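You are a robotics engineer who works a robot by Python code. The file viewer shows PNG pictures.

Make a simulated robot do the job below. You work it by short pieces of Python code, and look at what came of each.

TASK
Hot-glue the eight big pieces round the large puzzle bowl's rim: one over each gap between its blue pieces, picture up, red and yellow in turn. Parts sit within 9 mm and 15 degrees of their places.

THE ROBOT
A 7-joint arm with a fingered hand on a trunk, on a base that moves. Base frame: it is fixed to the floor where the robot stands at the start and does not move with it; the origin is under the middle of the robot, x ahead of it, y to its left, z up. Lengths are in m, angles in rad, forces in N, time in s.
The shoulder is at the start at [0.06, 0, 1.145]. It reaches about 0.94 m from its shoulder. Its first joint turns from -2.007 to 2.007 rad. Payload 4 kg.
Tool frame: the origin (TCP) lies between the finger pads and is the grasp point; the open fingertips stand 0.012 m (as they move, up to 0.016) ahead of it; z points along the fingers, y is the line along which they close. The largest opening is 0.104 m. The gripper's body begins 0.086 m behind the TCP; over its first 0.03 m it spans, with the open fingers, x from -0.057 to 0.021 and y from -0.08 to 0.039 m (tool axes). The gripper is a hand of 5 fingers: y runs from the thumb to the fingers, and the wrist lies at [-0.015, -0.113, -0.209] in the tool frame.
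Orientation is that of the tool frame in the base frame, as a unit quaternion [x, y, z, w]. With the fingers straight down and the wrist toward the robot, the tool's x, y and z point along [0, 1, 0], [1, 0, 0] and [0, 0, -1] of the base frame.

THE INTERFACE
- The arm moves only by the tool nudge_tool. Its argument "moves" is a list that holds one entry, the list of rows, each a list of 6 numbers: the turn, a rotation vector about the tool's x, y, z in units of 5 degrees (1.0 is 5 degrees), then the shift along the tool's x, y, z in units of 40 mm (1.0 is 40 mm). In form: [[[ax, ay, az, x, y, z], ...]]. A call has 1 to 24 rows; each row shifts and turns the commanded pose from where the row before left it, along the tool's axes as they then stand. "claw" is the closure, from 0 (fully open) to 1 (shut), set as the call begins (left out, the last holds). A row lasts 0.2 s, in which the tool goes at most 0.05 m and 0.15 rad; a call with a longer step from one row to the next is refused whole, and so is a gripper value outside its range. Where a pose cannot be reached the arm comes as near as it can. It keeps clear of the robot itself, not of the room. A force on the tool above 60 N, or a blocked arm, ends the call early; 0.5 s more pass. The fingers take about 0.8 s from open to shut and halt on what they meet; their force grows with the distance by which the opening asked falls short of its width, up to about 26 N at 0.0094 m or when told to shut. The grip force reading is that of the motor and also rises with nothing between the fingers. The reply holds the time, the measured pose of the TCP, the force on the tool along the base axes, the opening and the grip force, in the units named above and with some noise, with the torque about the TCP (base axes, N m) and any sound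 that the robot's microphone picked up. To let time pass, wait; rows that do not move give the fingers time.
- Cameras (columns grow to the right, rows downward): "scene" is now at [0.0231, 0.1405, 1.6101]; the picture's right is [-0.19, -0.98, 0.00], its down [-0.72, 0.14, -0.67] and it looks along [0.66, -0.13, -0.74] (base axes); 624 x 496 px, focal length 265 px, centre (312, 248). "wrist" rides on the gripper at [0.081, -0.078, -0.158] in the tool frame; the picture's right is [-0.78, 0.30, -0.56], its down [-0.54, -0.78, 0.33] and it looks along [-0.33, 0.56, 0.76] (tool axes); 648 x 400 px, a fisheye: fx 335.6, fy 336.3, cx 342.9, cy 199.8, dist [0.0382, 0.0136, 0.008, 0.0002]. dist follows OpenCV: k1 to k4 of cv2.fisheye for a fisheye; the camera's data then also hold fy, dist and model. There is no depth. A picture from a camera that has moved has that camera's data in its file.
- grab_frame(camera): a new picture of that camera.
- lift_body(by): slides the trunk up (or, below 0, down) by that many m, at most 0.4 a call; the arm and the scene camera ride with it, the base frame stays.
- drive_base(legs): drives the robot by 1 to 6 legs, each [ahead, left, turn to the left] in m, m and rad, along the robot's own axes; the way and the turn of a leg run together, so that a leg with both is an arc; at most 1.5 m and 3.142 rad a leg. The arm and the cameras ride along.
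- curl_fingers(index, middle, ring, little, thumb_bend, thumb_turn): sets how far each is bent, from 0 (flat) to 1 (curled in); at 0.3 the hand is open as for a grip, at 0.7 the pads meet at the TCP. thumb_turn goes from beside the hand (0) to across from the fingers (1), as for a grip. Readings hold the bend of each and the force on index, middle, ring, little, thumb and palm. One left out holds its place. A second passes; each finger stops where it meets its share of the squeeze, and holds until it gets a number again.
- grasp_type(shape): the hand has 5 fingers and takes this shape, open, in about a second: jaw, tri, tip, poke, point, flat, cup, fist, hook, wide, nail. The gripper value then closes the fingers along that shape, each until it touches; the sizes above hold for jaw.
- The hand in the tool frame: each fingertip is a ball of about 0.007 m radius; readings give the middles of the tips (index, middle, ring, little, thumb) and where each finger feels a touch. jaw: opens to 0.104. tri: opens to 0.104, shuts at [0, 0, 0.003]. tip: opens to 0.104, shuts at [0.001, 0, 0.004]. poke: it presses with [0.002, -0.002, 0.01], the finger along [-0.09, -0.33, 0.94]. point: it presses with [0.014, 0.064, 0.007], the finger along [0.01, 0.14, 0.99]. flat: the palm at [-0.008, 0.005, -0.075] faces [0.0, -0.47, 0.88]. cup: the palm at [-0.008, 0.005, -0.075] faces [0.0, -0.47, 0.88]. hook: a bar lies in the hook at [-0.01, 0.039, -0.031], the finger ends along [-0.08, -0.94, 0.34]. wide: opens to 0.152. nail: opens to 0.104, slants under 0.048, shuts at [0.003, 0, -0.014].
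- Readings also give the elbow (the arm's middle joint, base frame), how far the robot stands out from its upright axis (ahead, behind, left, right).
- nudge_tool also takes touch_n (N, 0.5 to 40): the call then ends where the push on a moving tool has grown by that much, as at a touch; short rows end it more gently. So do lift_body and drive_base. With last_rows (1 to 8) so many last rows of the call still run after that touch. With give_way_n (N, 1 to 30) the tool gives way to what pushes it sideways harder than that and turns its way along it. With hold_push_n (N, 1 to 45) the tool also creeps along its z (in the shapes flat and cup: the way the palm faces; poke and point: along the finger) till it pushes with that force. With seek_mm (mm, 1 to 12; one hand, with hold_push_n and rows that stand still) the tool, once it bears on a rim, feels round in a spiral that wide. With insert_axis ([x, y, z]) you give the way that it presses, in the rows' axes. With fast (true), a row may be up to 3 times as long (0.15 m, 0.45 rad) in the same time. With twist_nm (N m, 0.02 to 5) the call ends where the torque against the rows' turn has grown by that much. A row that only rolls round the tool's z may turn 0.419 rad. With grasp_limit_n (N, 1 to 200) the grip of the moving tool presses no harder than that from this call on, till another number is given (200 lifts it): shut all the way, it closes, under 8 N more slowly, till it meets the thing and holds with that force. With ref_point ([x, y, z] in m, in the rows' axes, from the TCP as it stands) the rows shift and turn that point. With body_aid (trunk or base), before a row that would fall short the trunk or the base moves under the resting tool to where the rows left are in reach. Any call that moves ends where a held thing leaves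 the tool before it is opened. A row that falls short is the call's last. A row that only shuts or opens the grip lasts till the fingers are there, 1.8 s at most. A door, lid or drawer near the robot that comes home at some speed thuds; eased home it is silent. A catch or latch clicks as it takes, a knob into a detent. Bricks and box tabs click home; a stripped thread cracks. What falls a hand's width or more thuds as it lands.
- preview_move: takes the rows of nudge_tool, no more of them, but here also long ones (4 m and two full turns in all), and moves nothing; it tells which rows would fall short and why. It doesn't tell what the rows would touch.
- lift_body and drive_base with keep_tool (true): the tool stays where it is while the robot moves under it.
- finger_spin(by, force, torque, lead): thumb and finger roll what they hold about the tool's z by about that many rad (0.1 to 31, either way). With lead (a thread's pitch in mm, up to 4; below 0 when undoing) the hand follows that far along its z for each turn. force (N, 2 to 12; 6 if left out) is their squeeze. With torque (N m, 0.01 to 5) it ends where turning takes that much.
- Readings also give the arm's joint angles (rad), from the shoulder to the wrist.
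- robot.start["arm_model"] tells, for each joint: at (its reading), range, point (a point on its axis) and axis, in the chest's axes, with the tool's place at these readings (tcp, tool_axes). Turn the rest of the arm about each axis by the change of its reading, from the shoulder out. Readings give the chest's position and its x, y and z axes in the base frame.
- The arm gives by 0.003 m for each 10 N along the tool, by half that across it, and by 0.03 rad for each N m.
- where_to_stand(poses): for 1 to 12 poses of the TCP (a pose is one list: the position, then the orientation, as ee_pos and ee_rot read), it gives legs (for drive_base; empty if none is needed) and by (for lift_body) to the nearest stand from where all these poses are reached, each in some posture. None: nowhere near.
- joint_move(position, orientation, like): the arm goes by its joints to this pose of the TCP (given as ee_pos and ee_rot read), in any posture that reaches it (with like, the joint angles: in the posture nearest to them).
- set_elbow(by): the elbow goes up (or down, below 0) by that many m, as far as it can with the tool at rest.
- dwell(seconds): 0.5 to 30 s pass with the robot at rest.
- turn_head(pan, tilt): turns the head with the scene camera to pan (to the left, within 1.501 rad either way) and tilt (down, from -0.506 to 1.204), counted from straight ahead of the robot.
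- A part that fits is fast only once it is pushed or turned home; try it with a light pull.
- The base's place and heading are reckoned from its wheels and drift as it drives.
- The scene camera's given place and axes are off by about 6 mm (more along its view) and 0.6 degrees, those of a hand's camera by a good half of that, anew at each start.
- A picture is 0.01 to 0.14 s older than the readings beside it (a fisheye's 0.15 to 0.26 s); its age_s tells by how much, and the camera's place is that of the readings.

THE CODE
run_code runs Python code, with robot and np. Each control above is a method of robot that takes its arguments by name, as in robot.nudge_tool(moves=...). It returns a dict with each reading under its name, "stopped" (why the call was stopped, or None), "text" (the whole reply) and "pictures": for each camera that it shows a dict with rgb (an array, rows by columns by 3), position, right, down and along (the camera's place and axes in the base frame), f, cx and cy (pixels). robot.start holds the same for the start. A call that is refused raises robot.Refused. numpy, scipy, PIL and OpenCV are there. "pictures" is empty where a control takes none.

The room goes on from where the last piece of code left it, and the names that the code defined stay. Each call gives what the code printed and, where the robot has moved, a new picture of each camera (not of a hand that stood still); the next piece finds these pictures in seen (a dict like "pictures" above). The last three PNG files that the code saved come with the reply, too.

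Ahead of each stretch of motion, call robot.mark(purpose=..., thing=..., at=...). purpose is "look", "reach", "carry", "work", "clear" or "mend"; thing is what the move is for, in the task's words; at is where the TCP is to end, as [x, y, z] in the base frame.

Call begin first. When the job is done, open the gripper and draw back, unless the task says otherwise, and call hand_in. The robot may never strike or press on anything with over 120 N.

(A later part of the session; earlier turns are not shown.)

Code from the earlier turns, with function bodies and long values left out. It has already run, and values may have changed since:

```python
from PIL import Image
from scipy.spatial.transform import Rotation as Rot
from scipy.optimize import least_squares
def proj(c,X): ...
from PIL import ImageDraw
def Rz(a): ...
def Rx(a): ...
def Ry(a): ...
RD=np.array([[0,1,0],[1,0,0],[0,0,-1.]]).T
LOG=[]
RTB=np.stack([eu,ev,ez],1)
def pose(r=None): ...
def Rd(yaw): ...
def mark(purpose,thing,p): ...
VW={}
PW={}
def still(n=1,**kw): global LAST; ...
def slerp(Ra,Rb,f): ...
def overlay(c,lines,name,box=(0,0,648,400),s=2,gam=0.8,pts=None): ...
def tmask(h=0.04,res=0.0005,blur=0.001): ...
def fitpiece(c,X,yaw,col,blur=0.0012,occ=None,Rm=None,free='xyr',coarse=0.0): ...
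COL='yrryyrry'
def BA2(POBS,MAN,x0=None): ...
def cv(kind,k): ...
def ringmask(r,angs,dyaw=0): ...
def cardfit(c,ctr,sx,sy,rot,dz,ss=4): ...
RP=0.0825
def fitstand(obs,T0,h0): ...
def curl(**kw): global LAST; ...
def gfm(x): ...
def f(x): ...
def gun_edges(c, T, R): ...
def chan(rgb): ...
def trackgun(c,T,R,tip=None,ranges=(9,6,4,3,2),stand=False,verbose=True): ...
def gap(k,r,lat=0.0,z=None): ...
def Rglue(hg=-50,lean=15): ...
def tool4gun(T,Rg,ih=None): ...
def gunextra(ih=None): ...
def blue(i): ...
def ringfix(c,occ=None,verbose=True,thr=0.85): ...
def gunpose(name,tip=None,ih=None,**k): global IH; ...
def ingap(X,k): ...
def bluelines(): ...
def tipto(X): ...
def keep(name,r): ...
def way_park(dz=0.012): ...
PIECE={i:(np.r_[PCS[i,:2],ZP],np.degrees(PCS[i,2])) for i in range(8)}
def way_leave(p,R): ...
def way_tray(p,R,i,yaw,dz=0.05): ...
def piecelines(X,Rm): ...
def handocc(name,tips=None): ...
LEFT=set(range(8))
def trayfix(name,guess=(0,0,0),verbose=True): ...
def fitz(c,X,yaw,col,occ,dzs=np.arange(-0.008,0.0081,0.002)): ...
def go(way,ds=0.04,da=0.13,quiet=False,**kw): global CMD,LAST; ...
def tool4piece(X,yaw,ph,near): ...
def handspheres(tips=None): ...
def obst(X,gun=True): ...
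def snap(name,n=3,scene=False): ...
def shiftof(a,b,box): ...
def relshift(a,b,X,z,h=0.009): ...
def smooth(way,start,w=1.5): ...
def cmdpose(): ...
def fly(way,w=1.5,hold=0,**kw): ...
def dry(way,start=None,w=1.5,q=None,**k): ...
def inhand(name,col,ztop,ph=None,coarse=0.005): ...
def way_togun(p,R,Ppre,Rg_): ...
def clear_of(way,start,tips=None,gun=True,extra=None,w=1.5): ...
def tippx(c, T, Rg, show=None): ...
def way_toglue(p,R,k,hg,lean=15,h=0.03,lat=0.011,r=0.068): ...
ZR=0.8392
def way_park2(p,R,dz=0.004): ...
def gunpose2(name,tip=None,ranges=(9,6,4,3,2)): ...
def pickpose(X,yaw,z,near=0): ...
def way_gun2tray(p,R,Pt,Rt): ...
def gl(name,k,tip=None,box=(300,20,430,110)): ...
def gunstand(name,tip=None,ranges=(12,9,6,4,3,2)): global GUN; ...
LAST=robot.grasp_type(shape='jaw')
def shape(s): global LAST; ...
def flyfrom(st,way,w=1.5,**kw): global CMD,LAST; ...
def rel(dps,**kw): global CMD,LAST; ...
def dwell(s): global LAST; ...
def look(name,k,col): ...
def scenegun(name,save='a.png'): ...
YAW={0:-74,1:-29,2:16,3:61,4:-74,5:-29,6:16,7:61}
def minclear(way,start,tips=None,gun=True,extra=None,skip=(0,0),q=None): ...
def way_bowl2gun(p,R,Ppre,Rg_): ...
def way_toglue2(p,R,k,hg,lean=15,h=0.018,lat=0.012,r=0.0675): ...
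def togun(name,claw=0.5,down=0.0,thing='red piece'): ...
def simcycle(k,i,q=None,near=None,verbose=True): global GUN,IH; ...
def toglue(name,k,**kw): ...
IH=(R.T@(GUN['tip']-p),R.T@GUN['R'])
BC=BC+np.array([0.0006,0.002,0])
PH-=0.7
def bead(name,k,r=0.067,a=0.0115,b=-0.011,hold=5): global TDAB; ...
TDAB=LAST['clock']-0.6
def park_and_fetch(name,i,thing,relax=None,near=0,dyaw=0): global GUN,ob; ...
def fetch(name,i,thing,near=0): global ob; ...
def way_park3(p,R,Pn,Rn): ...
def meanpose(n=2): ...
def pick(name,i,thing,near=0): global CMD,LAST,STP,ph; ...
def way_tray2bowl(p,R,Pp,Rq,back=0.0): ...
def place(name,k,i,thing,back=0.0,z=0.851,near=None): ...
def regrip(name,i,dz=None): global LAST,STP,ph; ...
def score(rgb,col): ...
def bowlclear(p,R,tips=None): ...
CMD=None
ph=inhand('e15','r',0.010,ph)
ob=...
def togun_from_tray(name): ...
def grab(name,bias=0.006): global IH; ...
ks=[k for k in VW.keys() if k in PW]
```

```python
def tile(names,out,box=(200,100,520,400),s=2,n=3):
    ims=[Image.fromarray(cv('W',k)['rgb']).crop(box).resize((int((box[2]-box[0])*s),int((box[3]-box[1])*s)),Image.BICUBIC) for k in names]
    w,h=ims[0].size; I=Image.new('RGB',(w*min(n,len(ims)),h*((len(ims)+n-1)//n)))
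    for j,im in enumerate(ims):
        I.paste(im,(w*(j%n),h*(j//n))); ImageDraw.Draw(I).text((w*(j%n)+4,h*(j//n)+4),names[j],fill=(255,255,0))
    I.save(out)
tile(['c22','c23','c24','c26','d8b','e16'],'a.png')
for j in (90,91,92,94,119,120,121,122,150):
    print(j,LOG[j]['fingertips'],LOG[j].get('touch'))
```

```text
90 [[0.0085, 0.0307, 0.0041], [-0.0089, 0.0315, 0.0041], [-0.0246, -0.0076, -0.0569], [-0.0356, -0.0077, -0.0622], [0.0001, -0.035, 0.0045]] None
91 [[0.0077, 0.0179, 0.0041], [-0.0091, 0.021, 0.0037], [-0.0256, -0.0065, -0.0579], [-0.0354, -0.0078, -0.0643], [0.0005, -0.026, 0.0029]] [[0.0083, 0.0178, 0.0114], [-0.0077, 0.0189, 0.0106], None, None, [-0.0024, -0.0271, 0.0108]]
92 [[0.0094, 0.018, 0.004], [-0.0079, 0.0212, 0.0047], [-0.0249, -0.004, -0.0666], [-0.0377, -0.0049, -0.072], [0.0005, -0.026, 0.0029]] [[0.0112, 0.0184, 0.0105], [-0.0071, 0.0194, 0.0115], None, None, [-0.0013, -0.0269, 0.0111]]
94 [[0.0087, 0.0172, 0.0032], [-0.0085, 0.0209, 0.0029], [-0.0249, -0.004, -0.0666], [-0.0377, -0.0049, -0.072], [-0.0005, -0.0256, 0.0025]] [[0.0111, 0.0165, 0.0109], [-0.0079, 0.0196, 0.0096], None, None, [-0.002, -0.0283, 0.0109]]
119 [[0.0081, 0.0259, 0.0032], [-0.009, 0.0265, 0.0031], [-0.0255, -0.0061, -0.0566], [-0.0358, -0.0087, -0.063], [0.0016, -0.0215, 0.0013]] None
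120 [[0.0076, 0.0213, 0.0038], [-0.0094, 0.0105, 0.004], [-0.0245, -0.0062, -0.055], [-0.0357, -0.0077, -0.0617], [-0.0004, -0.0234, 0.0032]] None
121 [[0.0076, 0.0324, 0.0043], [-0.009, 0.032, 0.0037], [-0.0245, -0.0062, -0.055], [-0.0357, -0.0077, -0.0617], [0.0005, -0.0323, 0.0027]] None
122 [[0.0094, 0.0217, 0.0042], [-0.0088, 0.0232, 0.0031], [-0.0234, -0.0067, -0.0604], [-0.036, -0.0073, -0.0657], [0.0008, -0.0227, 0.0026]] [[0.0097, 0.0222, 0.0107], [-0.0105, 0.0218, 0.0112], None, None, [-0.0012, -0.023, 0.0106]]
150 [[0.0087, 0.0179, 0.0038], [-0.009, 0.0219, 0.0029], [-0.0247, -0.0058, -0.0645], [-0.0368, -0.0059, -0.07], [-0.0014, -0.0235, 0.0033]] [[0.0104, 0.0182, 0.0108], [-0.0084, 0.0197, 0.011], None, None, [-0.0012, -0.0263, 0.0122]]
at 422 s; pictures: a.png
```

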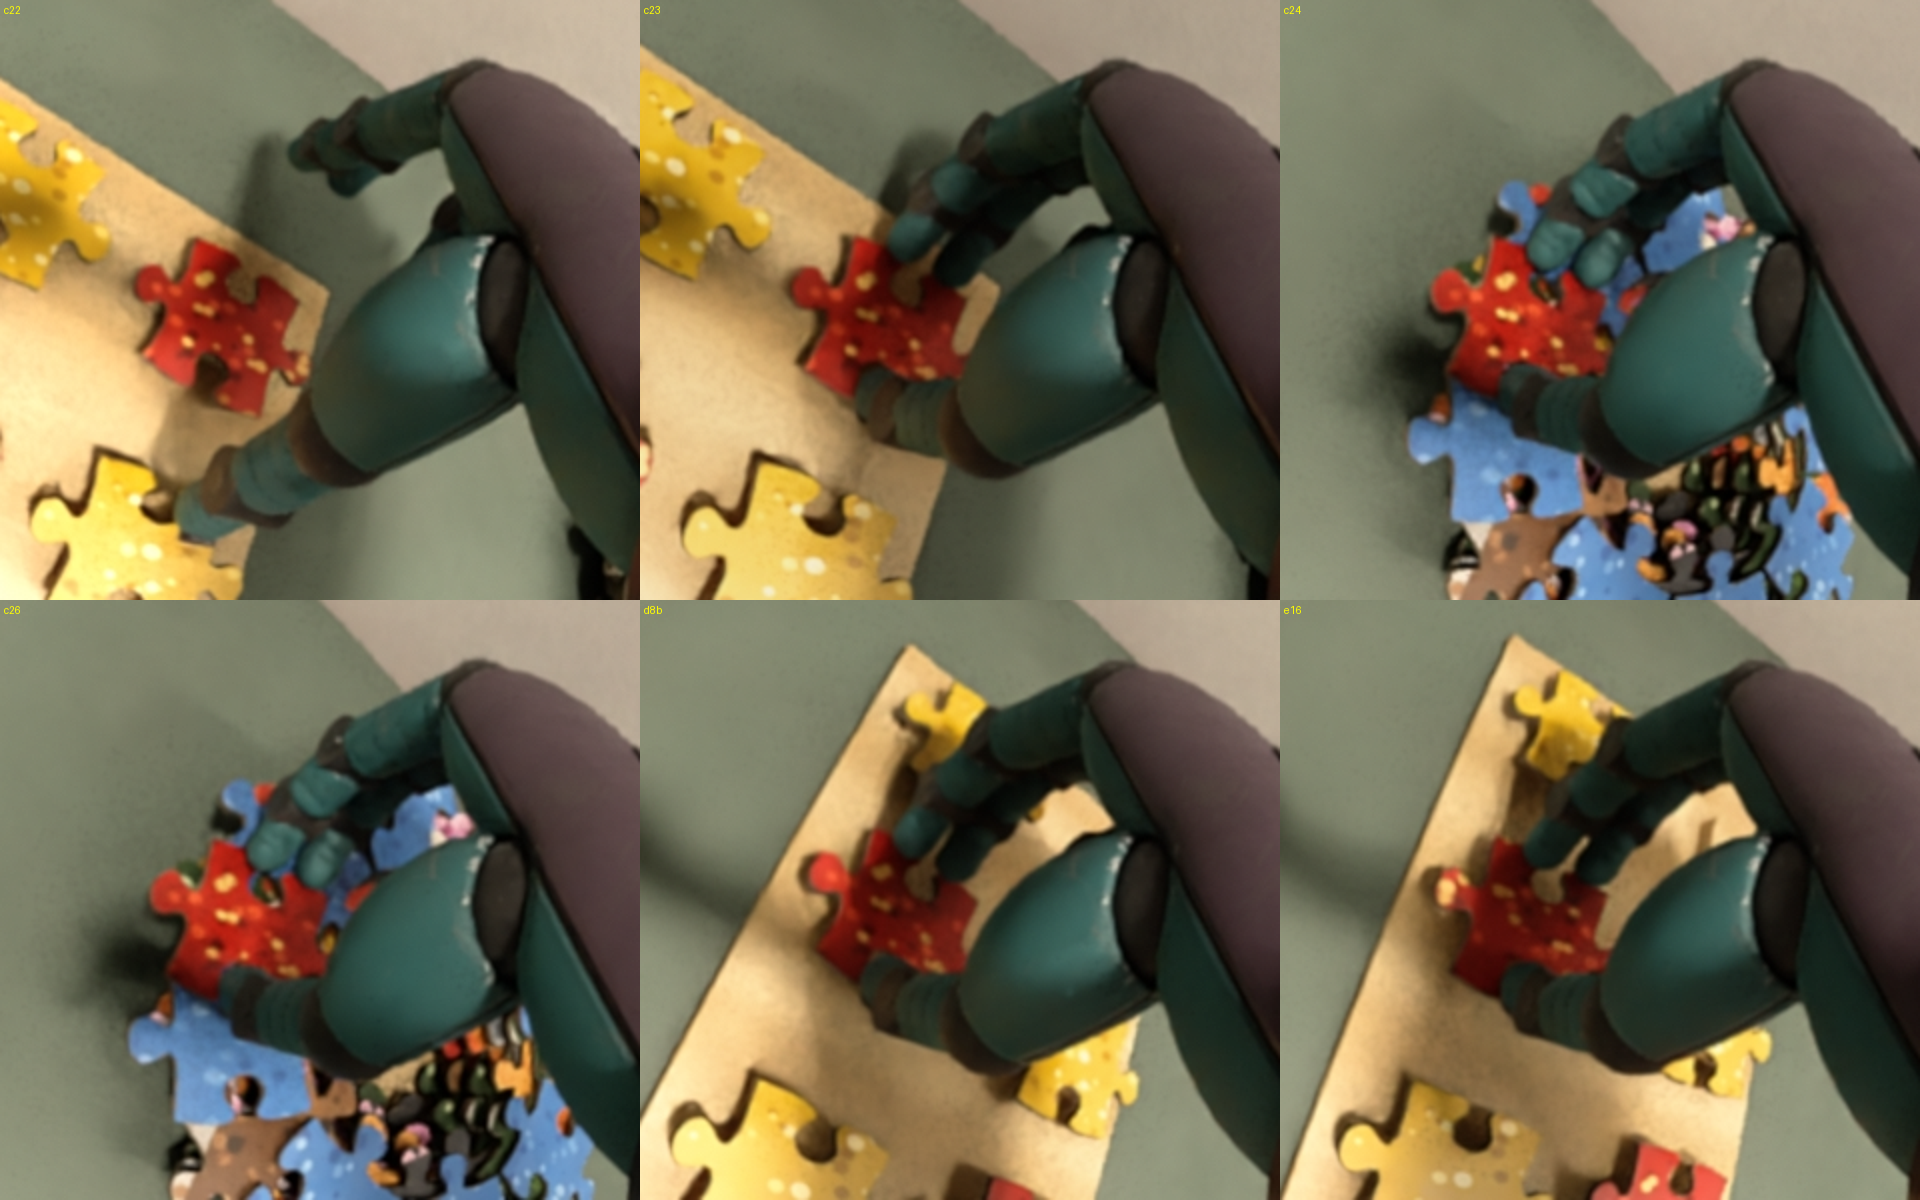

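```python
ZB=0.824
def pickb(name,i,thing,near=0,claw=0.46,yc=-0.001):
    global ph,STP,CMD,LAST
    X=ob[i][0]+[-0.001,0.001,0]
    Pt,Rt=tool4piece(X,ob[i][1],(np.array([0,yc,0.0045]),Rd(0).T@Rz(90)),near); Pt[2]=ZB
    mark('reach',thing,Pt)
    p,R=cmdpose()
    go([(p+(Pt-p)*[0.7,0.7,0.15],slerp(R,Rt,0.7)),(p+(Pt-p)*[1,1,0.55],Rt),(Pt,Rt)],claw=claw,grasp_limit_n=200)
    print(LAST['fingertips'],LAST.get('touch'))
    if max(LAST['finger forces'])>0.6 or LAST['stopped']: print('TOUCHED'); snap(name,2); return False
    still(1,claw=1,grasp_limit_n=8); print(LAST['fingertips'],LAST.get('touch'))
    snap(name,2); STP=cmdpose(); ph=inhand(name,COL[i],0.0045,(np.array([0,yc,0.0045]),Rd(0).T@Rz(90)))
    t=LAST.get('touch') or [None]*5; f=LAST['finger forces']; print('age',LAST['clock']-TDAB)
    return all(t[j] is not None and t[j][2]<0.009 for j in(0,1,4)) and 0.036<LAST['grip_width']<0.052 and f[4]>4
def placeb(name,k,i,thing,back=0.0,z=0.853,near=None):
    Pp,Rq=tool4piece(gap(k,RP),PH+45*k,ph,YAW[k] if near is None else near); Pp[2]=z
    w=way_tray2bowl(*STP,Pp,Rq,back); minclear(w,STP,skip=(2,0))
    mark('carry',thing,Pp)
    flyfrom(STP,w); LEFT.discard(i)
    print(LAST['fingertips'],LAST.get('touch'))
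    r=lookz(name,k,COL[i],z-0.0055); print('age',LAST['clock']-TDAB); return r
def lookz(name,k,col,z=0.8412):
    snap(name,2); c=cv('W',name); occ=handocc(name); D=ringfix(c,occ,thr=0.8)
    r=fitpiece(c,gap(k,RP,0,z),PH+45*k,col,occ=occ,coarse=0.004,blur=0.0007)
    if r: print('piece in gap',ingap(r[0],k)[:2],round(r[1]-PH-45*k,1),np.round(r[2:],2))
    overlay(c,bluelines()+[piecelines(gap(k,RP,0,z),Rz(PH+45*k))],'a.png',box=(200,100,520,400),s=4); return r
BC=BC+np.array([0.0005,0.002,0])
bead('f4',4)
```

```text
t=422.7 stop=None p=[0.6835 0.1147 0.9625] ypr=[  0.2  68.9 136.1] F=[-0.1 -0.7 -3.2] w=0.0395 gf=14.5 bend=[0.44, 0.61, 0.58, 0.58, 0.57, 1.0] ff=[7.1, 6.8, 0.0, 0.0, 10.6, 0.0]
   q=[1.325, 1.232, 0.813, 1.88, 1.148, 0.501, 0.159] elbow=[ 0.2642 -0.1025  1.2659] chest=[0.1251 0.2184 1.1471]
   err mm [-2.   0.1 -0.6] deg [-0.11  0.02  0.16]
   rows 3  took 1.0
t=425.1 stop=None p=[0.6802 0.1357 0.9636] ypr=[  0.2  68.9 136.1] F=[ 0.3 -0.6 -3.6] w=0.0354 gf=26.0 bend=[0.45, 0.6, 0.58, 0.59, 0.57, 1.0] ff=[11.3, 13.8, 0.0, 0.1, 21.4, 0.0]
   q=[1.344, 1.264, 0.862, 1.936, 1.204, 0.428, 0.075] elbow=[ 0.2587 -0.1068  1.2524] chest=[0.1251 0.2185 1.1471]
   err mm [ 0.7 -0.6  0.5] deg [-0.11  0.02  0.16]
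[[0.0063, 0.0388, 0.0041], [-0.011, 0.0181, 0.0049], [-0.0279, 0.0235, 0.0006], [-0.0433, 0.0238, -0.0116], [0.0001, -0.0231, 0.0018]] [[0.0065, 0.0345, 0.0044], [-0.01, 0.0148, 0.0038], None, None, [-0.001, -0.0182, 0.0032]]
track [0.752  0.0934 0.8479] [23.  74.7 81.4] n 92 / 104 med 0.27 inl 0.93
   tip px [352.9  63.7]
tip in gap [ 0.0668 -0.008   0.0096]
fingers on gun [[-0.0877, 0.0004, -0.0574], [-0.1055, -0.0038, -0.0773], [-0.1479, -0.0065, -0.072]]
at 425 s; pictures: scene, wrist, a.png
```

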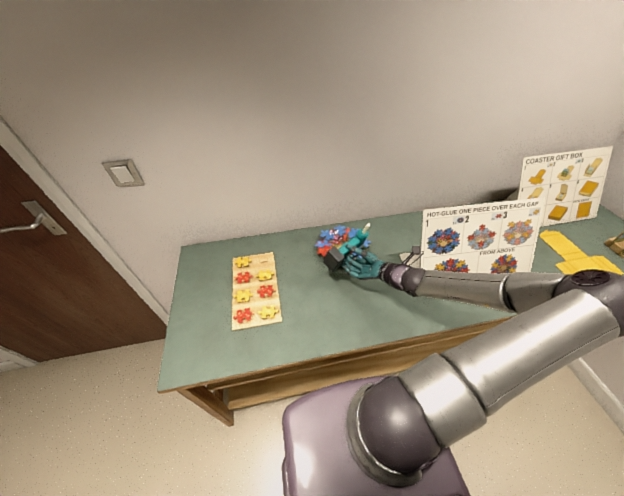

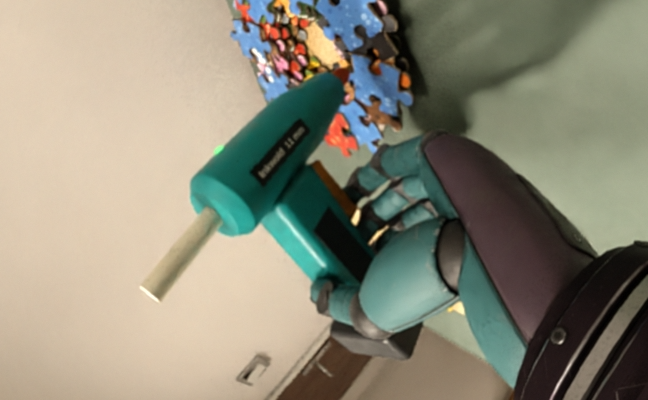

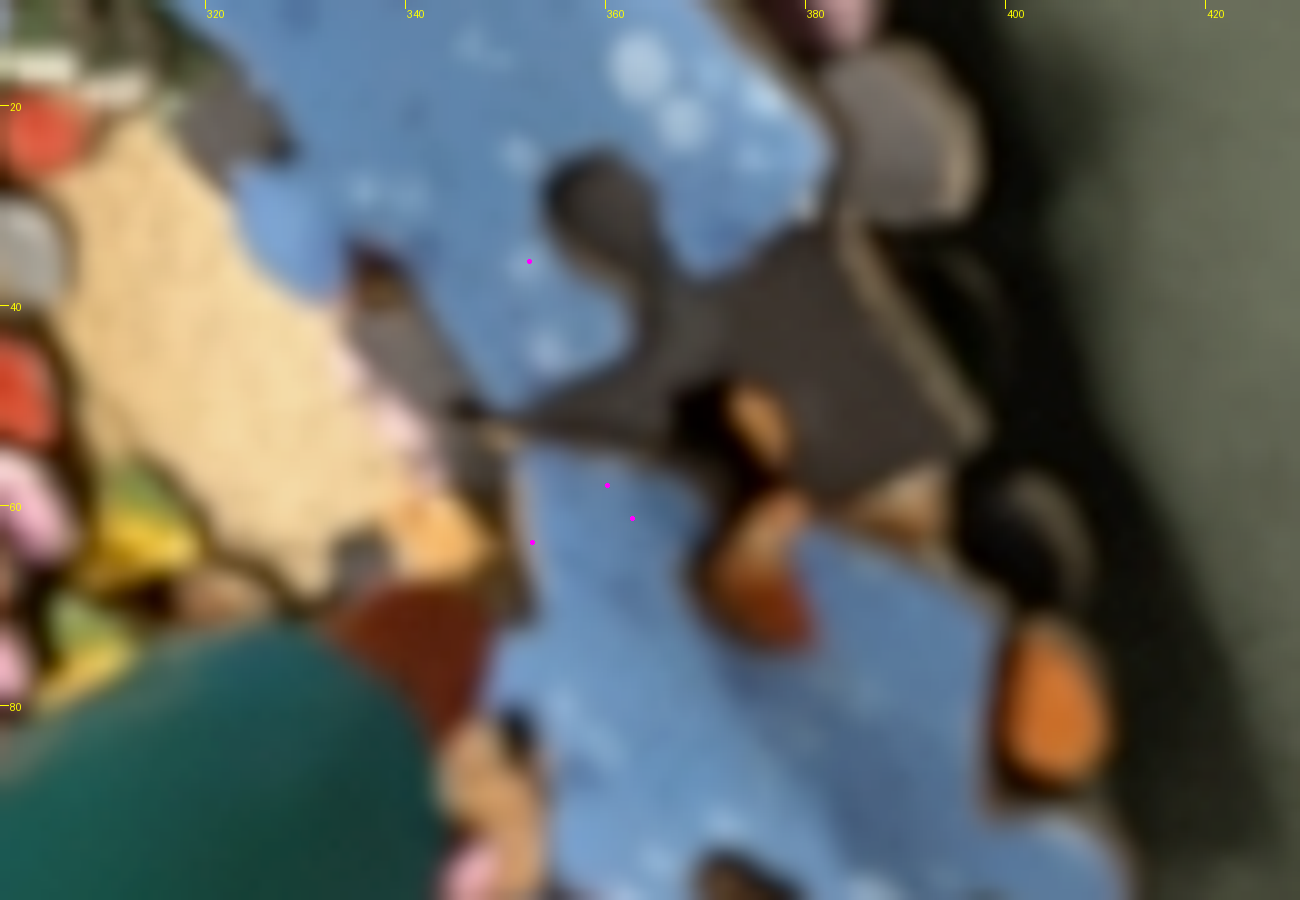

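```python
P1,R1=tipto(gap(4,0.067,-0.0112,ZR+0.0088))
mark('work','glue',P1)
rel([P1-pose()[0]])
curl(middle=0.8); TD0=LAST['clock']
T,Rg=gl('f5',4,box=(300,10,430,100))
```

```text
t=425.6 stop=None p=[0.6808 0.1394 0.9638] ypr=[  0.2  68.9 136.1] F=[-0.  -0.3 -3.8] w=0.0354 gf=26.2 bend=[0.45, 0.6, 0.58, 0.59, 0.57, 1.0] ff=[11.4, 13.8, 0.0, 0.0, 21.5, 0.0]
   q=[1.346, 1.269, 0.869, 1.941, 1.211, 0.419, 0.063] elbow=[ 0.2555 -0.1097  1.2512] chest=[0.1251 0.2185 1.1471]
t=426.7 stop=None p=[0.6795 0.139  0.9631] ypr=[  0.2  68.9 136.1] F=[ 0.6  0.2 -3.6] w=0.0457 gf=20.6 bend=[0.45, 0.58, 0.58, 0.59, 0.59, 1.0] ff=[13.0, 9.4, 0.0, 0.1, 18.8, 0.0]
   q=[1.349, 1.269, 0.871, 1.944, 1.211, 0.417, 0.061] elbow=[ 0.2555 -0.1097  1.2512] chest=[0.1251 0.2185 1.1471]
   tips [[0.0063, 0.0388, 0.0041], [-0.0123, 0.0212, 0.0062], [-0.0279, 0.0235, 0.0006], [-0.0433, 0.0238, -0.0116], [-0.0005, -0.0208, 0.002]] touch [[0.0071, 0.0344, 0.0044], [-0.0105, 0.0177, 0.0062], None, None, [-0.0008, -0.017, 0.0031]]
[[0.0063, 0.0388, 0.0041], [-0.0123, 0.0212, 0.0062], [-0.0279, 0.0235, 0.0006], [-0.0433, 0.0238, -0.0116], [-0.0005, -0.0208, 0.002]] [[0.0071, 0.0344, 0.0044], [-0.0105, 0.0177, 0.0062], None, None, [-0.0008, -0.017, 0.0031]]
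track [0.7497 0.0944 0.8472] [20.1 74.1 81.8] n 88 / 104 med 0.27 inl 0.95
   tip px [355.2  60.6]
tip in gap [ 0.0688 -0.0097  0.0089]
fingers on gun [[-0.0894, 0.0006, -0.0574], [-0.1043, -0.0036, -0.078], [-0.1475, -0.0063, -0.0711]]
at 427 s; pictures: scene, wrist, a.png
```

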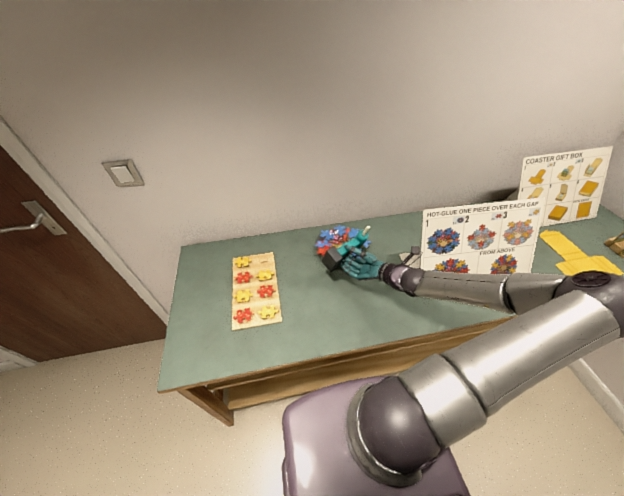

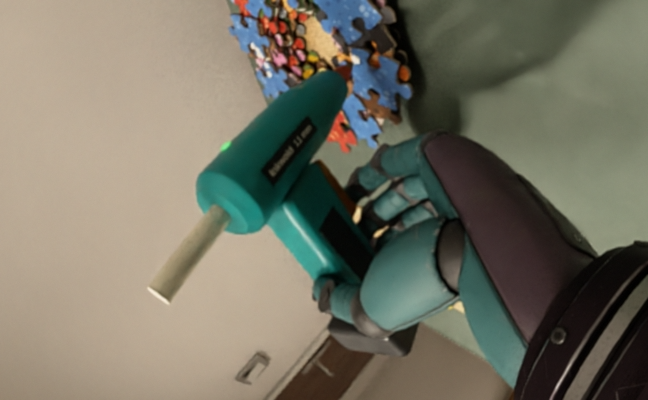

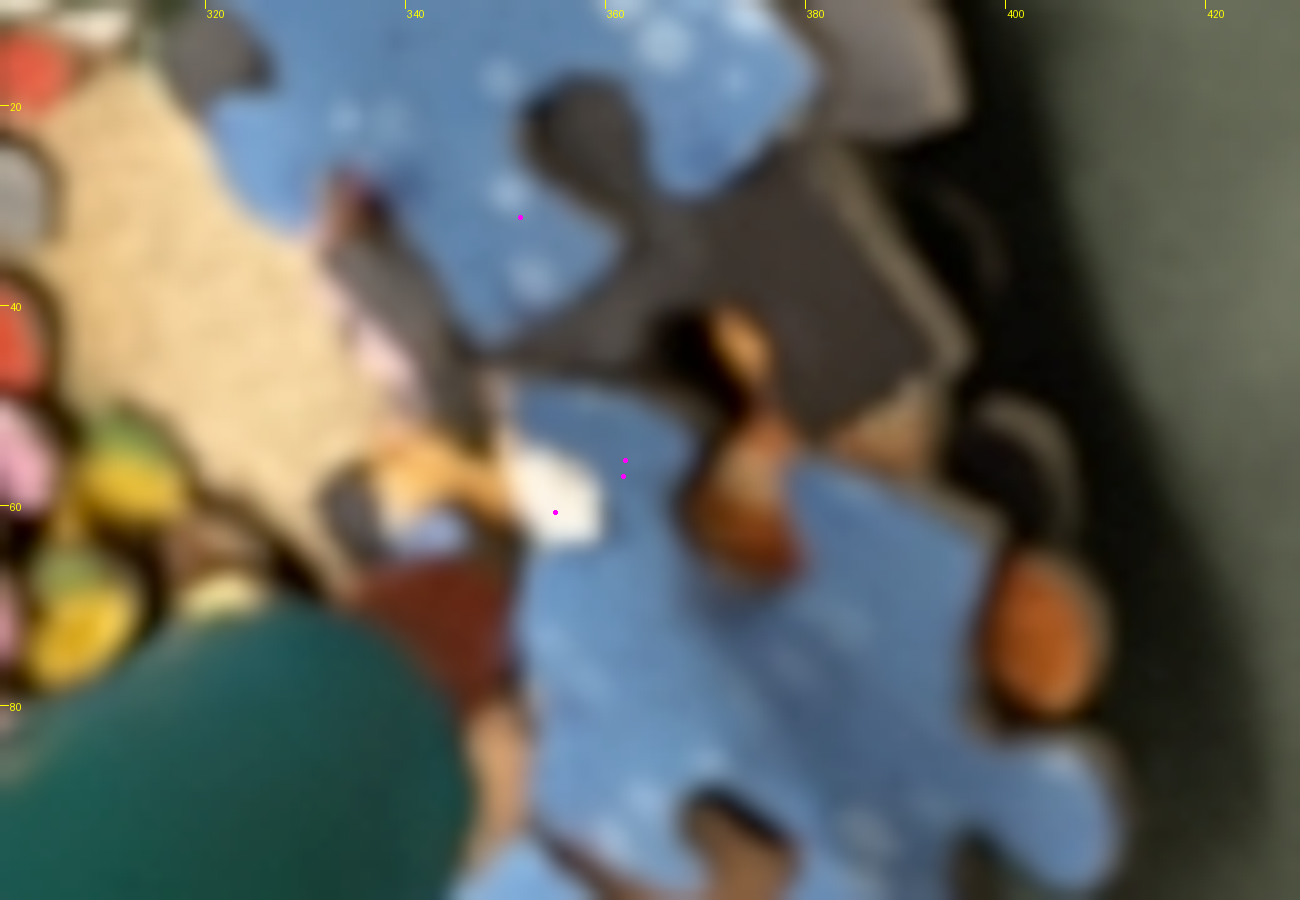

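```python
def onplane(c,px,z,X0):
    s=least_squares(lambda x:(proj(c,np.array([[x[0],x[1],z]]))[0]-px),X0[:2]); return np.r_[s.x,z]
c=cv('W','f5'); D0=onplane(c,np.array([355,59.3]),0.8400,T); print('dab',ingap(D0,4),'dab-tip',D0-T)
d=gap(4,0.0675,0.0125)-D0; d[2]=0
d1=gap(4,0.066,-0.004)-D0; d1[2]=0
mark('work','glue',pose()[0]+d)
rel([d1*0.5,d1*0.5]+[(d-d1)/3]*3+[[0,0,0.007]])
TDAB=LAST['clock']-0.5
snap('f6',2); overlay(cv('W','f6'),[],'b.png',box=(300,10,430,100),s=10)
curl(index=0.38)
T,Rg=gl('f7',4,box=(300,10,430,100))
```

```text
dab [ 0.0618 -0.0116  0.0017] dab-tip [ 0.0062  0.0037 -0.0072]
t=428.3 stop=None p=[0.6789 0.1138 0.9704] ypr=[  0.2  69.  136.2] F=[-0.6 -0.2 -4.8] w=0.0457 gf=21.2 bend=[0.45, 0.58, 0.58, 0.59, 0.59, 1.0] ff=[13.2, 9.4, 0.1, 0.0, 18.7, 0.0]
   q=[1.339, 1.206, 0.817, 1.901, 1.147, 0.508, 0.169] elbow=[ 0.2585 -0.0965  1.2734] chest=[0.125  0.2186 1.1471]
t=430.1 stop=None p=[0.6791 0.1137 0.9703] ypr=[  0.2  69.  136.2] F=[-0.2  0.  -3.8] w=0.0532 gf=14.1 bend=[0.35, 0.52, 0.56, 0.59, 0.61, 1.0] ff=[5.7, 7.9, 2.1, 0.0, 12.5, 0.0]
   q=[1.339, 1.208, 0.817, 1.901, 1.147, 0.506, 0.169] elbow=[ 0.2585 -0.0965  1.2734] chest=[0.1251 0.2185 1.1471]
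   tips [[0.0067, 0.0537, 0.0041], [-0.0132, 0.027, 0.0086], [-0.0276, 0.0245, 0.0014], [-0.0433, 0.0238, -0.0116], [0.0015, -0.0142, 0.0008]] touch [[0.0083, 0.0485, 0.0016], [-0.0121, 0.0213, 0.0075], [-0.027, 0.0198, 0.0002], None, [-0.0003, -0.0101, 0.0016]]
[[0.0067, 0.0537, 0.0041], [-0.0132, 0.027, 0.0086], [-0.0276, 0.0245, 0.0014], [-0.0433, 0.0238, -0.0116], [0.0015, -0.0142, 0.0008]] [[0.0083, 0.0485, 0.0016], [-0.0121, 0.0213, 0.0075], [-0.027, 0.0198, 0.0002], None, [-0.0003, -0.0101, 0.0016]]
track [0.7639 0.0865 0.8432] [35.9 69.1 95. ] n 92 / 104 med 0.24 inl 0.96
   tip px [352.1  72.7]
tip in gap [0.0571 0.0018 0.005 ]
fingers on gun [[-0.0849, -0.0064, -0.0522], [-0.1066, -0.0063, -0.0778], [-0.1504, -0.0081, -0.0708]]
at 430 s; pictures: scene, wrist, b.png, a.png
```

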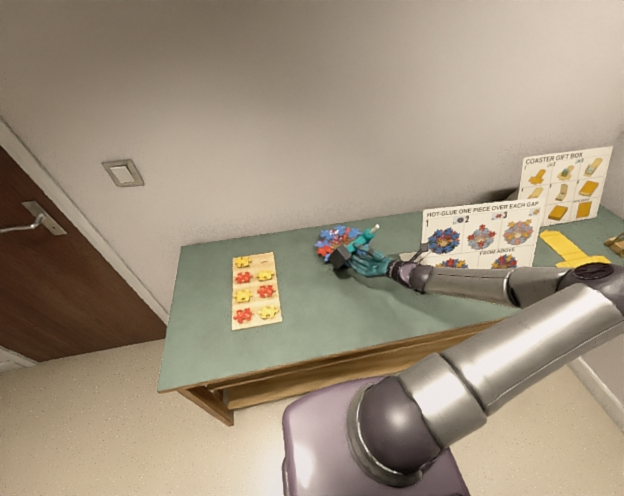

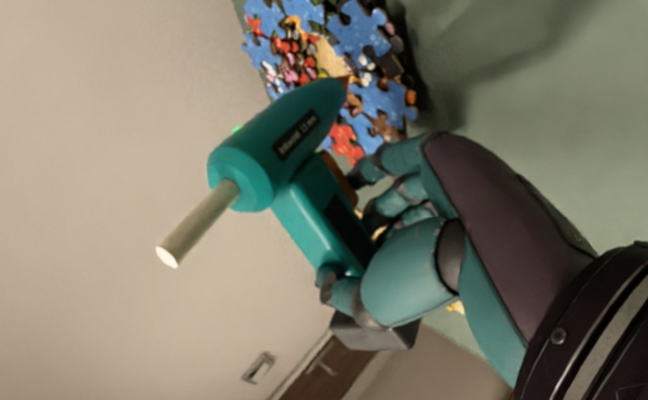

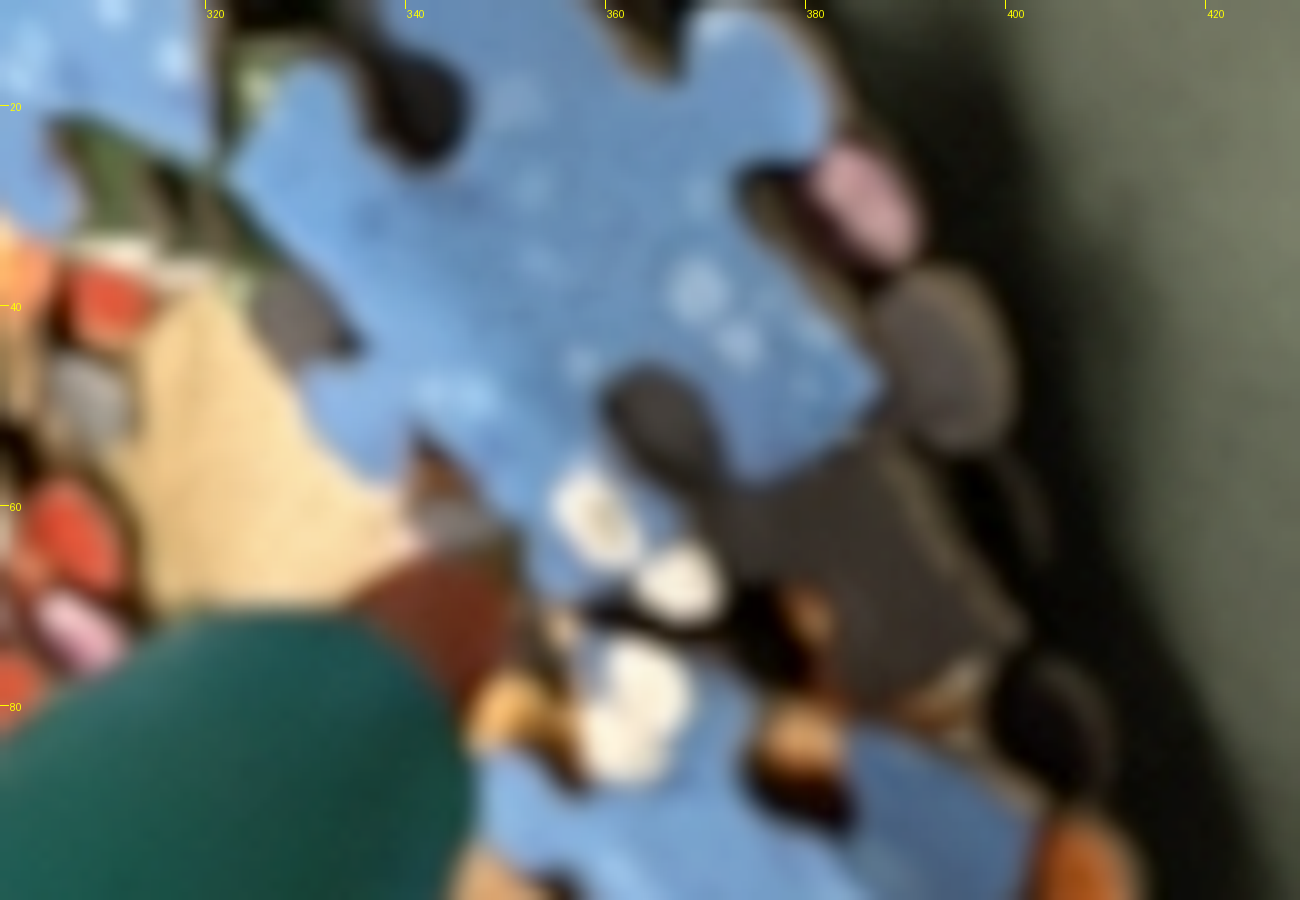

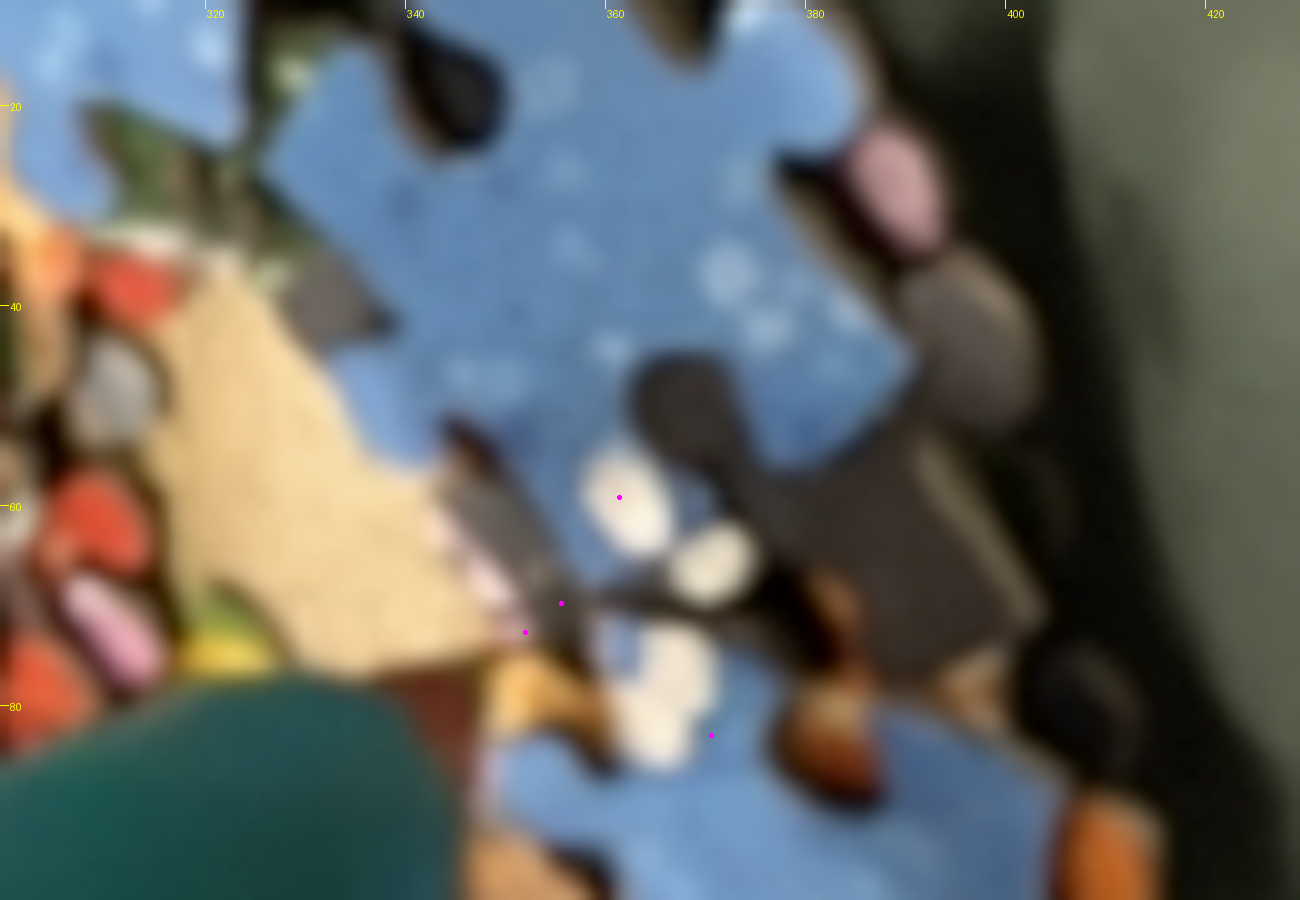

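```python
Rpk=Rz(1.5)@Ry(0.8); Th=np.array([0.503,0.149,0.8695+0.001])-Rpk@[-0.1245,0,-0.07]
Pn,Rn=tool4gun(Th,Rpk); print(Pn,Rot.from_matrix(Rn@RD.T).as_euler('ZYX',degrees=True))
st=cmdpose(); q=minclear(way_park3(*st,Pn,Rn),st,None,False,gunextra(),(2,2))
print(IH)
Pt,Rt=pickpose(*PIECE[5],0.85,0)
print(len(smooth(way_gun2tray(Pn,Rn,Pt,Rt),(Pn,Rn))))
```

```text
[0.4914 0.1388 0.8717] [ -0.9874 -11.5843  74.8594]
   rows 10 {'table': (20, 7), 'bowl': (31, 2)} ik 0.0001 dq [0.5 0.4 0.1 0.2 0.8 0.4 1.3] q [ 1.76  1.62  0.77  1.84  0.35  0.86 -1.29]
(array([0.041 , 0.1474, 0.0053]), array([[-0.1955,  0.2694,  0.943 ],
       [ 0.9758, -0.0425,  0.2145],
       [ 0.0979,  0.9621, -0.2545]]))
14
at 430 s; pictures: none, as the robot has not moved
```

```python
ok=park_and_fetch('f8',5,'red piece'); print(ok)
if ok: tile(['f8a','f8b'],'a.png',box=(0,0,648,400),s=1.4,n=2)
```

```text
t=433.4 stop=None p=[0.4904 0.1384 0.8716] ypr=[ -1.  -11.9  74.9] F=[-0.7  0.3 -1.5] w=0.0534 gf=14.6 bend=[0.35, 0.52, 0.57, 0.59, 0.61, 1.0] ff=[5.3, 7.5, 1.4, 0.0, 14.6, 0.1]
   q=[1.761, 1.632, 0.768, 1.834, 0.346, 0.869, -1.288] elbow=[ 0.1186 -0.1249  1.1249] chest=[0.1246 0.2164 1.1463]
   err mm [-1.1 -0.4 -0.1] deg [ 0.02 -0.29 -0.02]
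   rows 10 fast took 3.3
track [0.6383 0.1544 0.9367] [-0.7  1.3  1.4] n 95 / 104 med 0.25 inl 0.88
   tip px [355.2  73.4]
base corners z [0.8001 0.8013 0.7982 0.7994]
t=437.9 stop=None p=[0.6736 0.4217 0.8487] ypr=[-5.3 -0.1  0.1] F=[-0.9 -0.4 -0.3] w=0.1006 gf=0.0 bend=[0.3, 0.3, 0.3, 0.3, 0.18, 0.98] ff=[0.0, 0.0, 0.0, 0.0, 0.0, 0.1]
   q=[-0.778, 0.909, -0.365, 1.817, 1.073, -0.134, -0.387] elbow=[0.3809 0.4127 1.3606] chest=[0.1267 0.2201 1.1468]
   err mm [-0.3  1.9 -1.3] deg [ 0.09 -0.07 -0.06]
   rows 14 fast took 4.5
t=438.8 stop=None p=[0.6735 0.4217 0.8487] ypr=[-5.3  0.   0.2] F=[-0.   0.1 -0.5] w=0.0978 gf=0.1 bend=[0.31, 0.3, 0.93, 0.93, 0.34, 0.98] ff=[0.0, 0.0, 0.1, 0.0, 0.0, 0.1]
   q=[-0.778, 0.909, -0.365, 1.817, 1.073, -0.134, -0.387] elbow=[0.3809 0.4127 1.3606] chest=[0.1267 0.2202 1.1468]
{0: ([6.1, -0.4], np.float64(-0.2), np.float64(0.89)), 2: ([6.1, -0.6], np.float64(0.7), np.float64(0.86)), 3: ([4.4, -0.9], np.float64(0.2), np.float64(0.89)), 4: ([2.8, -0.0], np.float64(0.2), np.float64(0.9)), 5: ([2.7, -1.4], np.float64(-0.0), np.float64(0.9))} offset [ 1.9897 -0.032   3.2517] rms 0.9
age 11.0
True
at 439 s; pictures: scene, wrist, a.png
```

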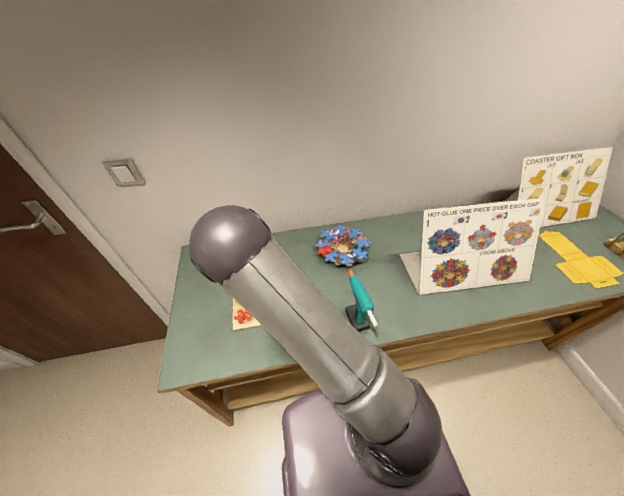

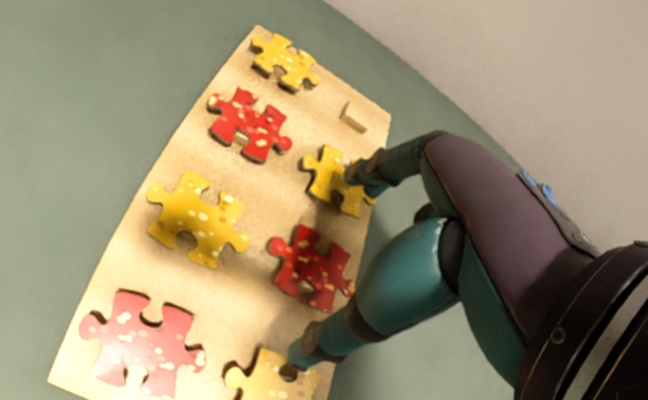

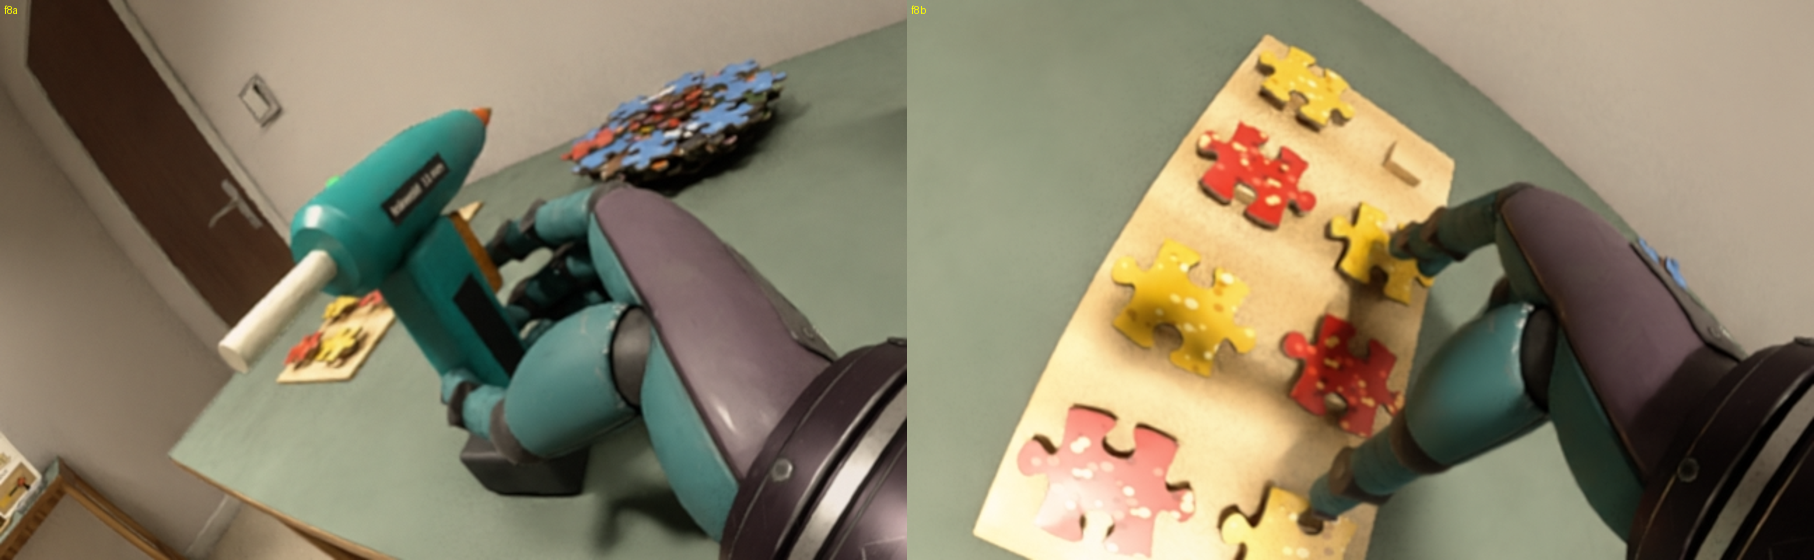

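```python
ok=pickb('f9',5,'red piece'); print(ok)
tile(['f9'],'a.png',s=3)
```

```text
t=440.2 stop=None p=[0.6747 0.4183 0.8253] ypr=[-5.3 -0.1  0.1] F=[ 0.   0.3 -0.5] w=0.0542 gf=0.1 bend=[0.48, 0.49, 0.95, 0.96, 0.49, 1.0] ff=[0.0, 0.0, 0.0, 0.0, 0.0, 0.0]
   q=[-0.695, 0.955, -0.265, 1.798, 0.995, -0.208, -0.344] elbow=[0.4052 0.4013 1.3498] chest=[0.1267 0.2201 1.1468]
   err mm [ 1.1 -1.3  1.3] deg [ 0.09 -0.07 -0.02]
[[0.0085, 0.0352, 0.0033], [-0.0086, 0.0337, 0.0044], [-0.025, -0.0071, -0.0562], [-0.0352, -0.0086, -0.0619], [0.0004, -0.032, 0.0039]] None
t=441.4 stop=None p=[0.6744 0.4181 0.8257] ypr=[-5.3  0.   0.2] F=[-0.4 -0.6  2. ] w=0.039 gf=5.1 bend=[0.56, 0.56, 0.97, 0.98, 0.55, 1.0] ff=[2.3, 2.6, 0.0, 0.0, 5.4, 0.1]
   q=[-0.696, 0.953, -0.267, 1.798, 0.997, -0.208, -0.346] elbow=[0.4045 0.3999 1.3481] chest=[0.1266 0.2201 1.1468]
[[0.0096, 0.0271, 0.0041], [-0.0092, 0.0262, 0.0031], [-0.0248, -0.0071, -0.0589], [-0.0356, -0.0077, -0.0647], [0.0001, -0.0274, 0.0026]] [[0.0086, 0.021, 0.0064], [-0.009, 0.0212, 0.0062], None, None, [0.0002, -0.0242, 0.0059]]
in hand [ 0.0013 -0.0043  0.0045] 0.0 0.89 0.57
age 13.599999999999966
True
at 441 s; pictures: scene, wrist, a.png
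```

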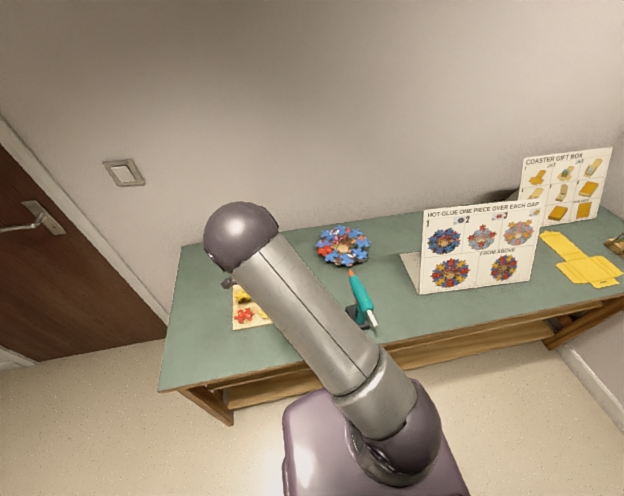

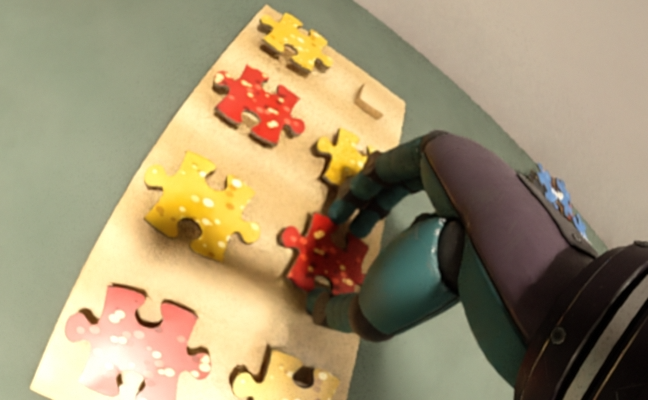

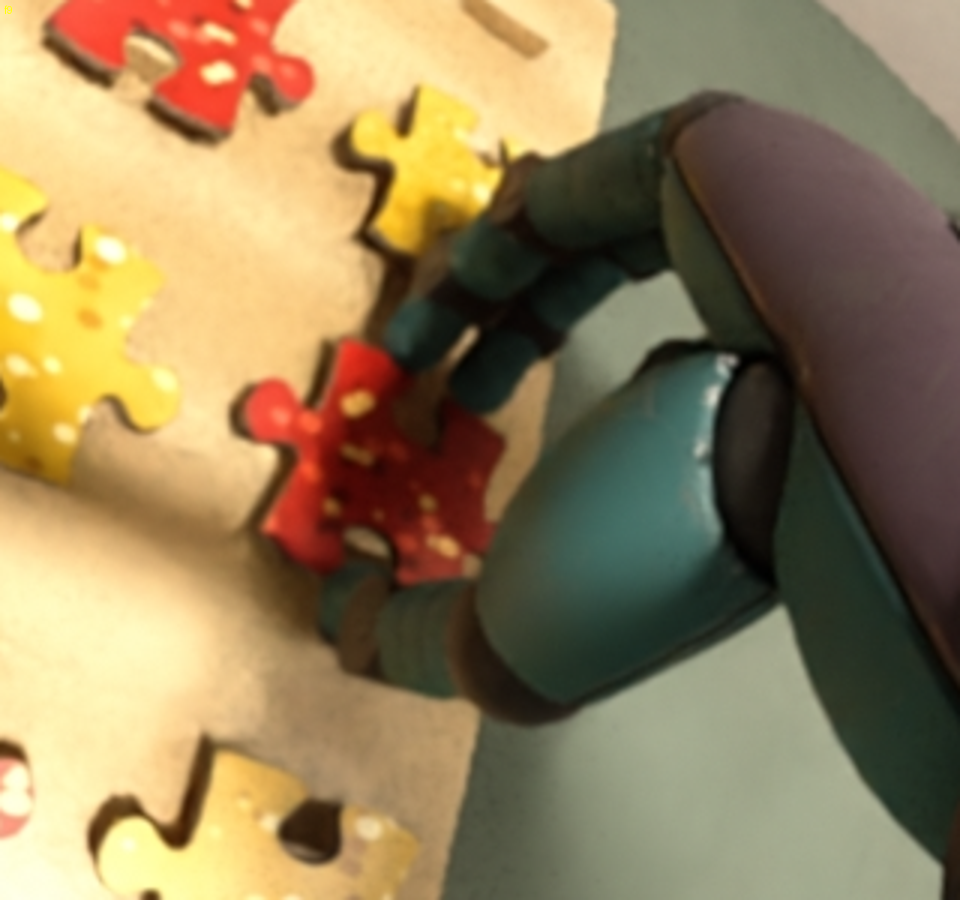

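```python
ph=inhand('f9','r',0.0062,ph); ph=(np.array([ph[0][0],(ph[0][1]-0.002)/2,0.0062]),ph[1])
r=placeb('f10',4,5,'red piece',z=0.853)
```

```text
in hand [ 0.0006 -0.0036  0.0062] 0.4 0.9 0.62
   rows 10 {'table': (41, 9), 'tray': (35, 2), 'bowl': (-4, 9), 'gun': (43, 4)} ik 0.0001 dq [1.  0.8 2.1 0.6 0.6 1.4 1.6] q [-0.65  1.53 -1.28  1.48  1.08  0.74  0.71]
t=443.0 stop=stopped in row 5: the held thing left the tool; the commanded pose is now the measured one p=[0.6931 0.3179 0.8782] ypr=[-26.3   0.1   0. ] F=[-0.4  0.6  0. ] w=0.0145 gf=0.0 bend=[0.64, 0.64, 0.95, 0.96, 0.64, 1.0] ff=[0.0, 0.1, 0.0, 0.1, 0.1, 0.1]
   q=[-0.983, 1.045, -0.871, 1.833, 1.15, 0.199, -0.059] elbow=[0.3531 0.469  1.3224] chest=[0.1249 0.2218 1.1475]
   err mm [-46.1 239.3  25.2] rows 10 took 1.6
[[0.0086, 0.0145, 0.0037], [-0.0093, 0.0142, 0.004], [-0.0245, -0.0065, -0.0554], [-0.0359, -0.0075, -0.0623], [-0.0006, -0.0156, 0.0021]] None
ring offsets []
age 15.199999999999989
at 443 s; pictures: scene, wrist, a.png
```

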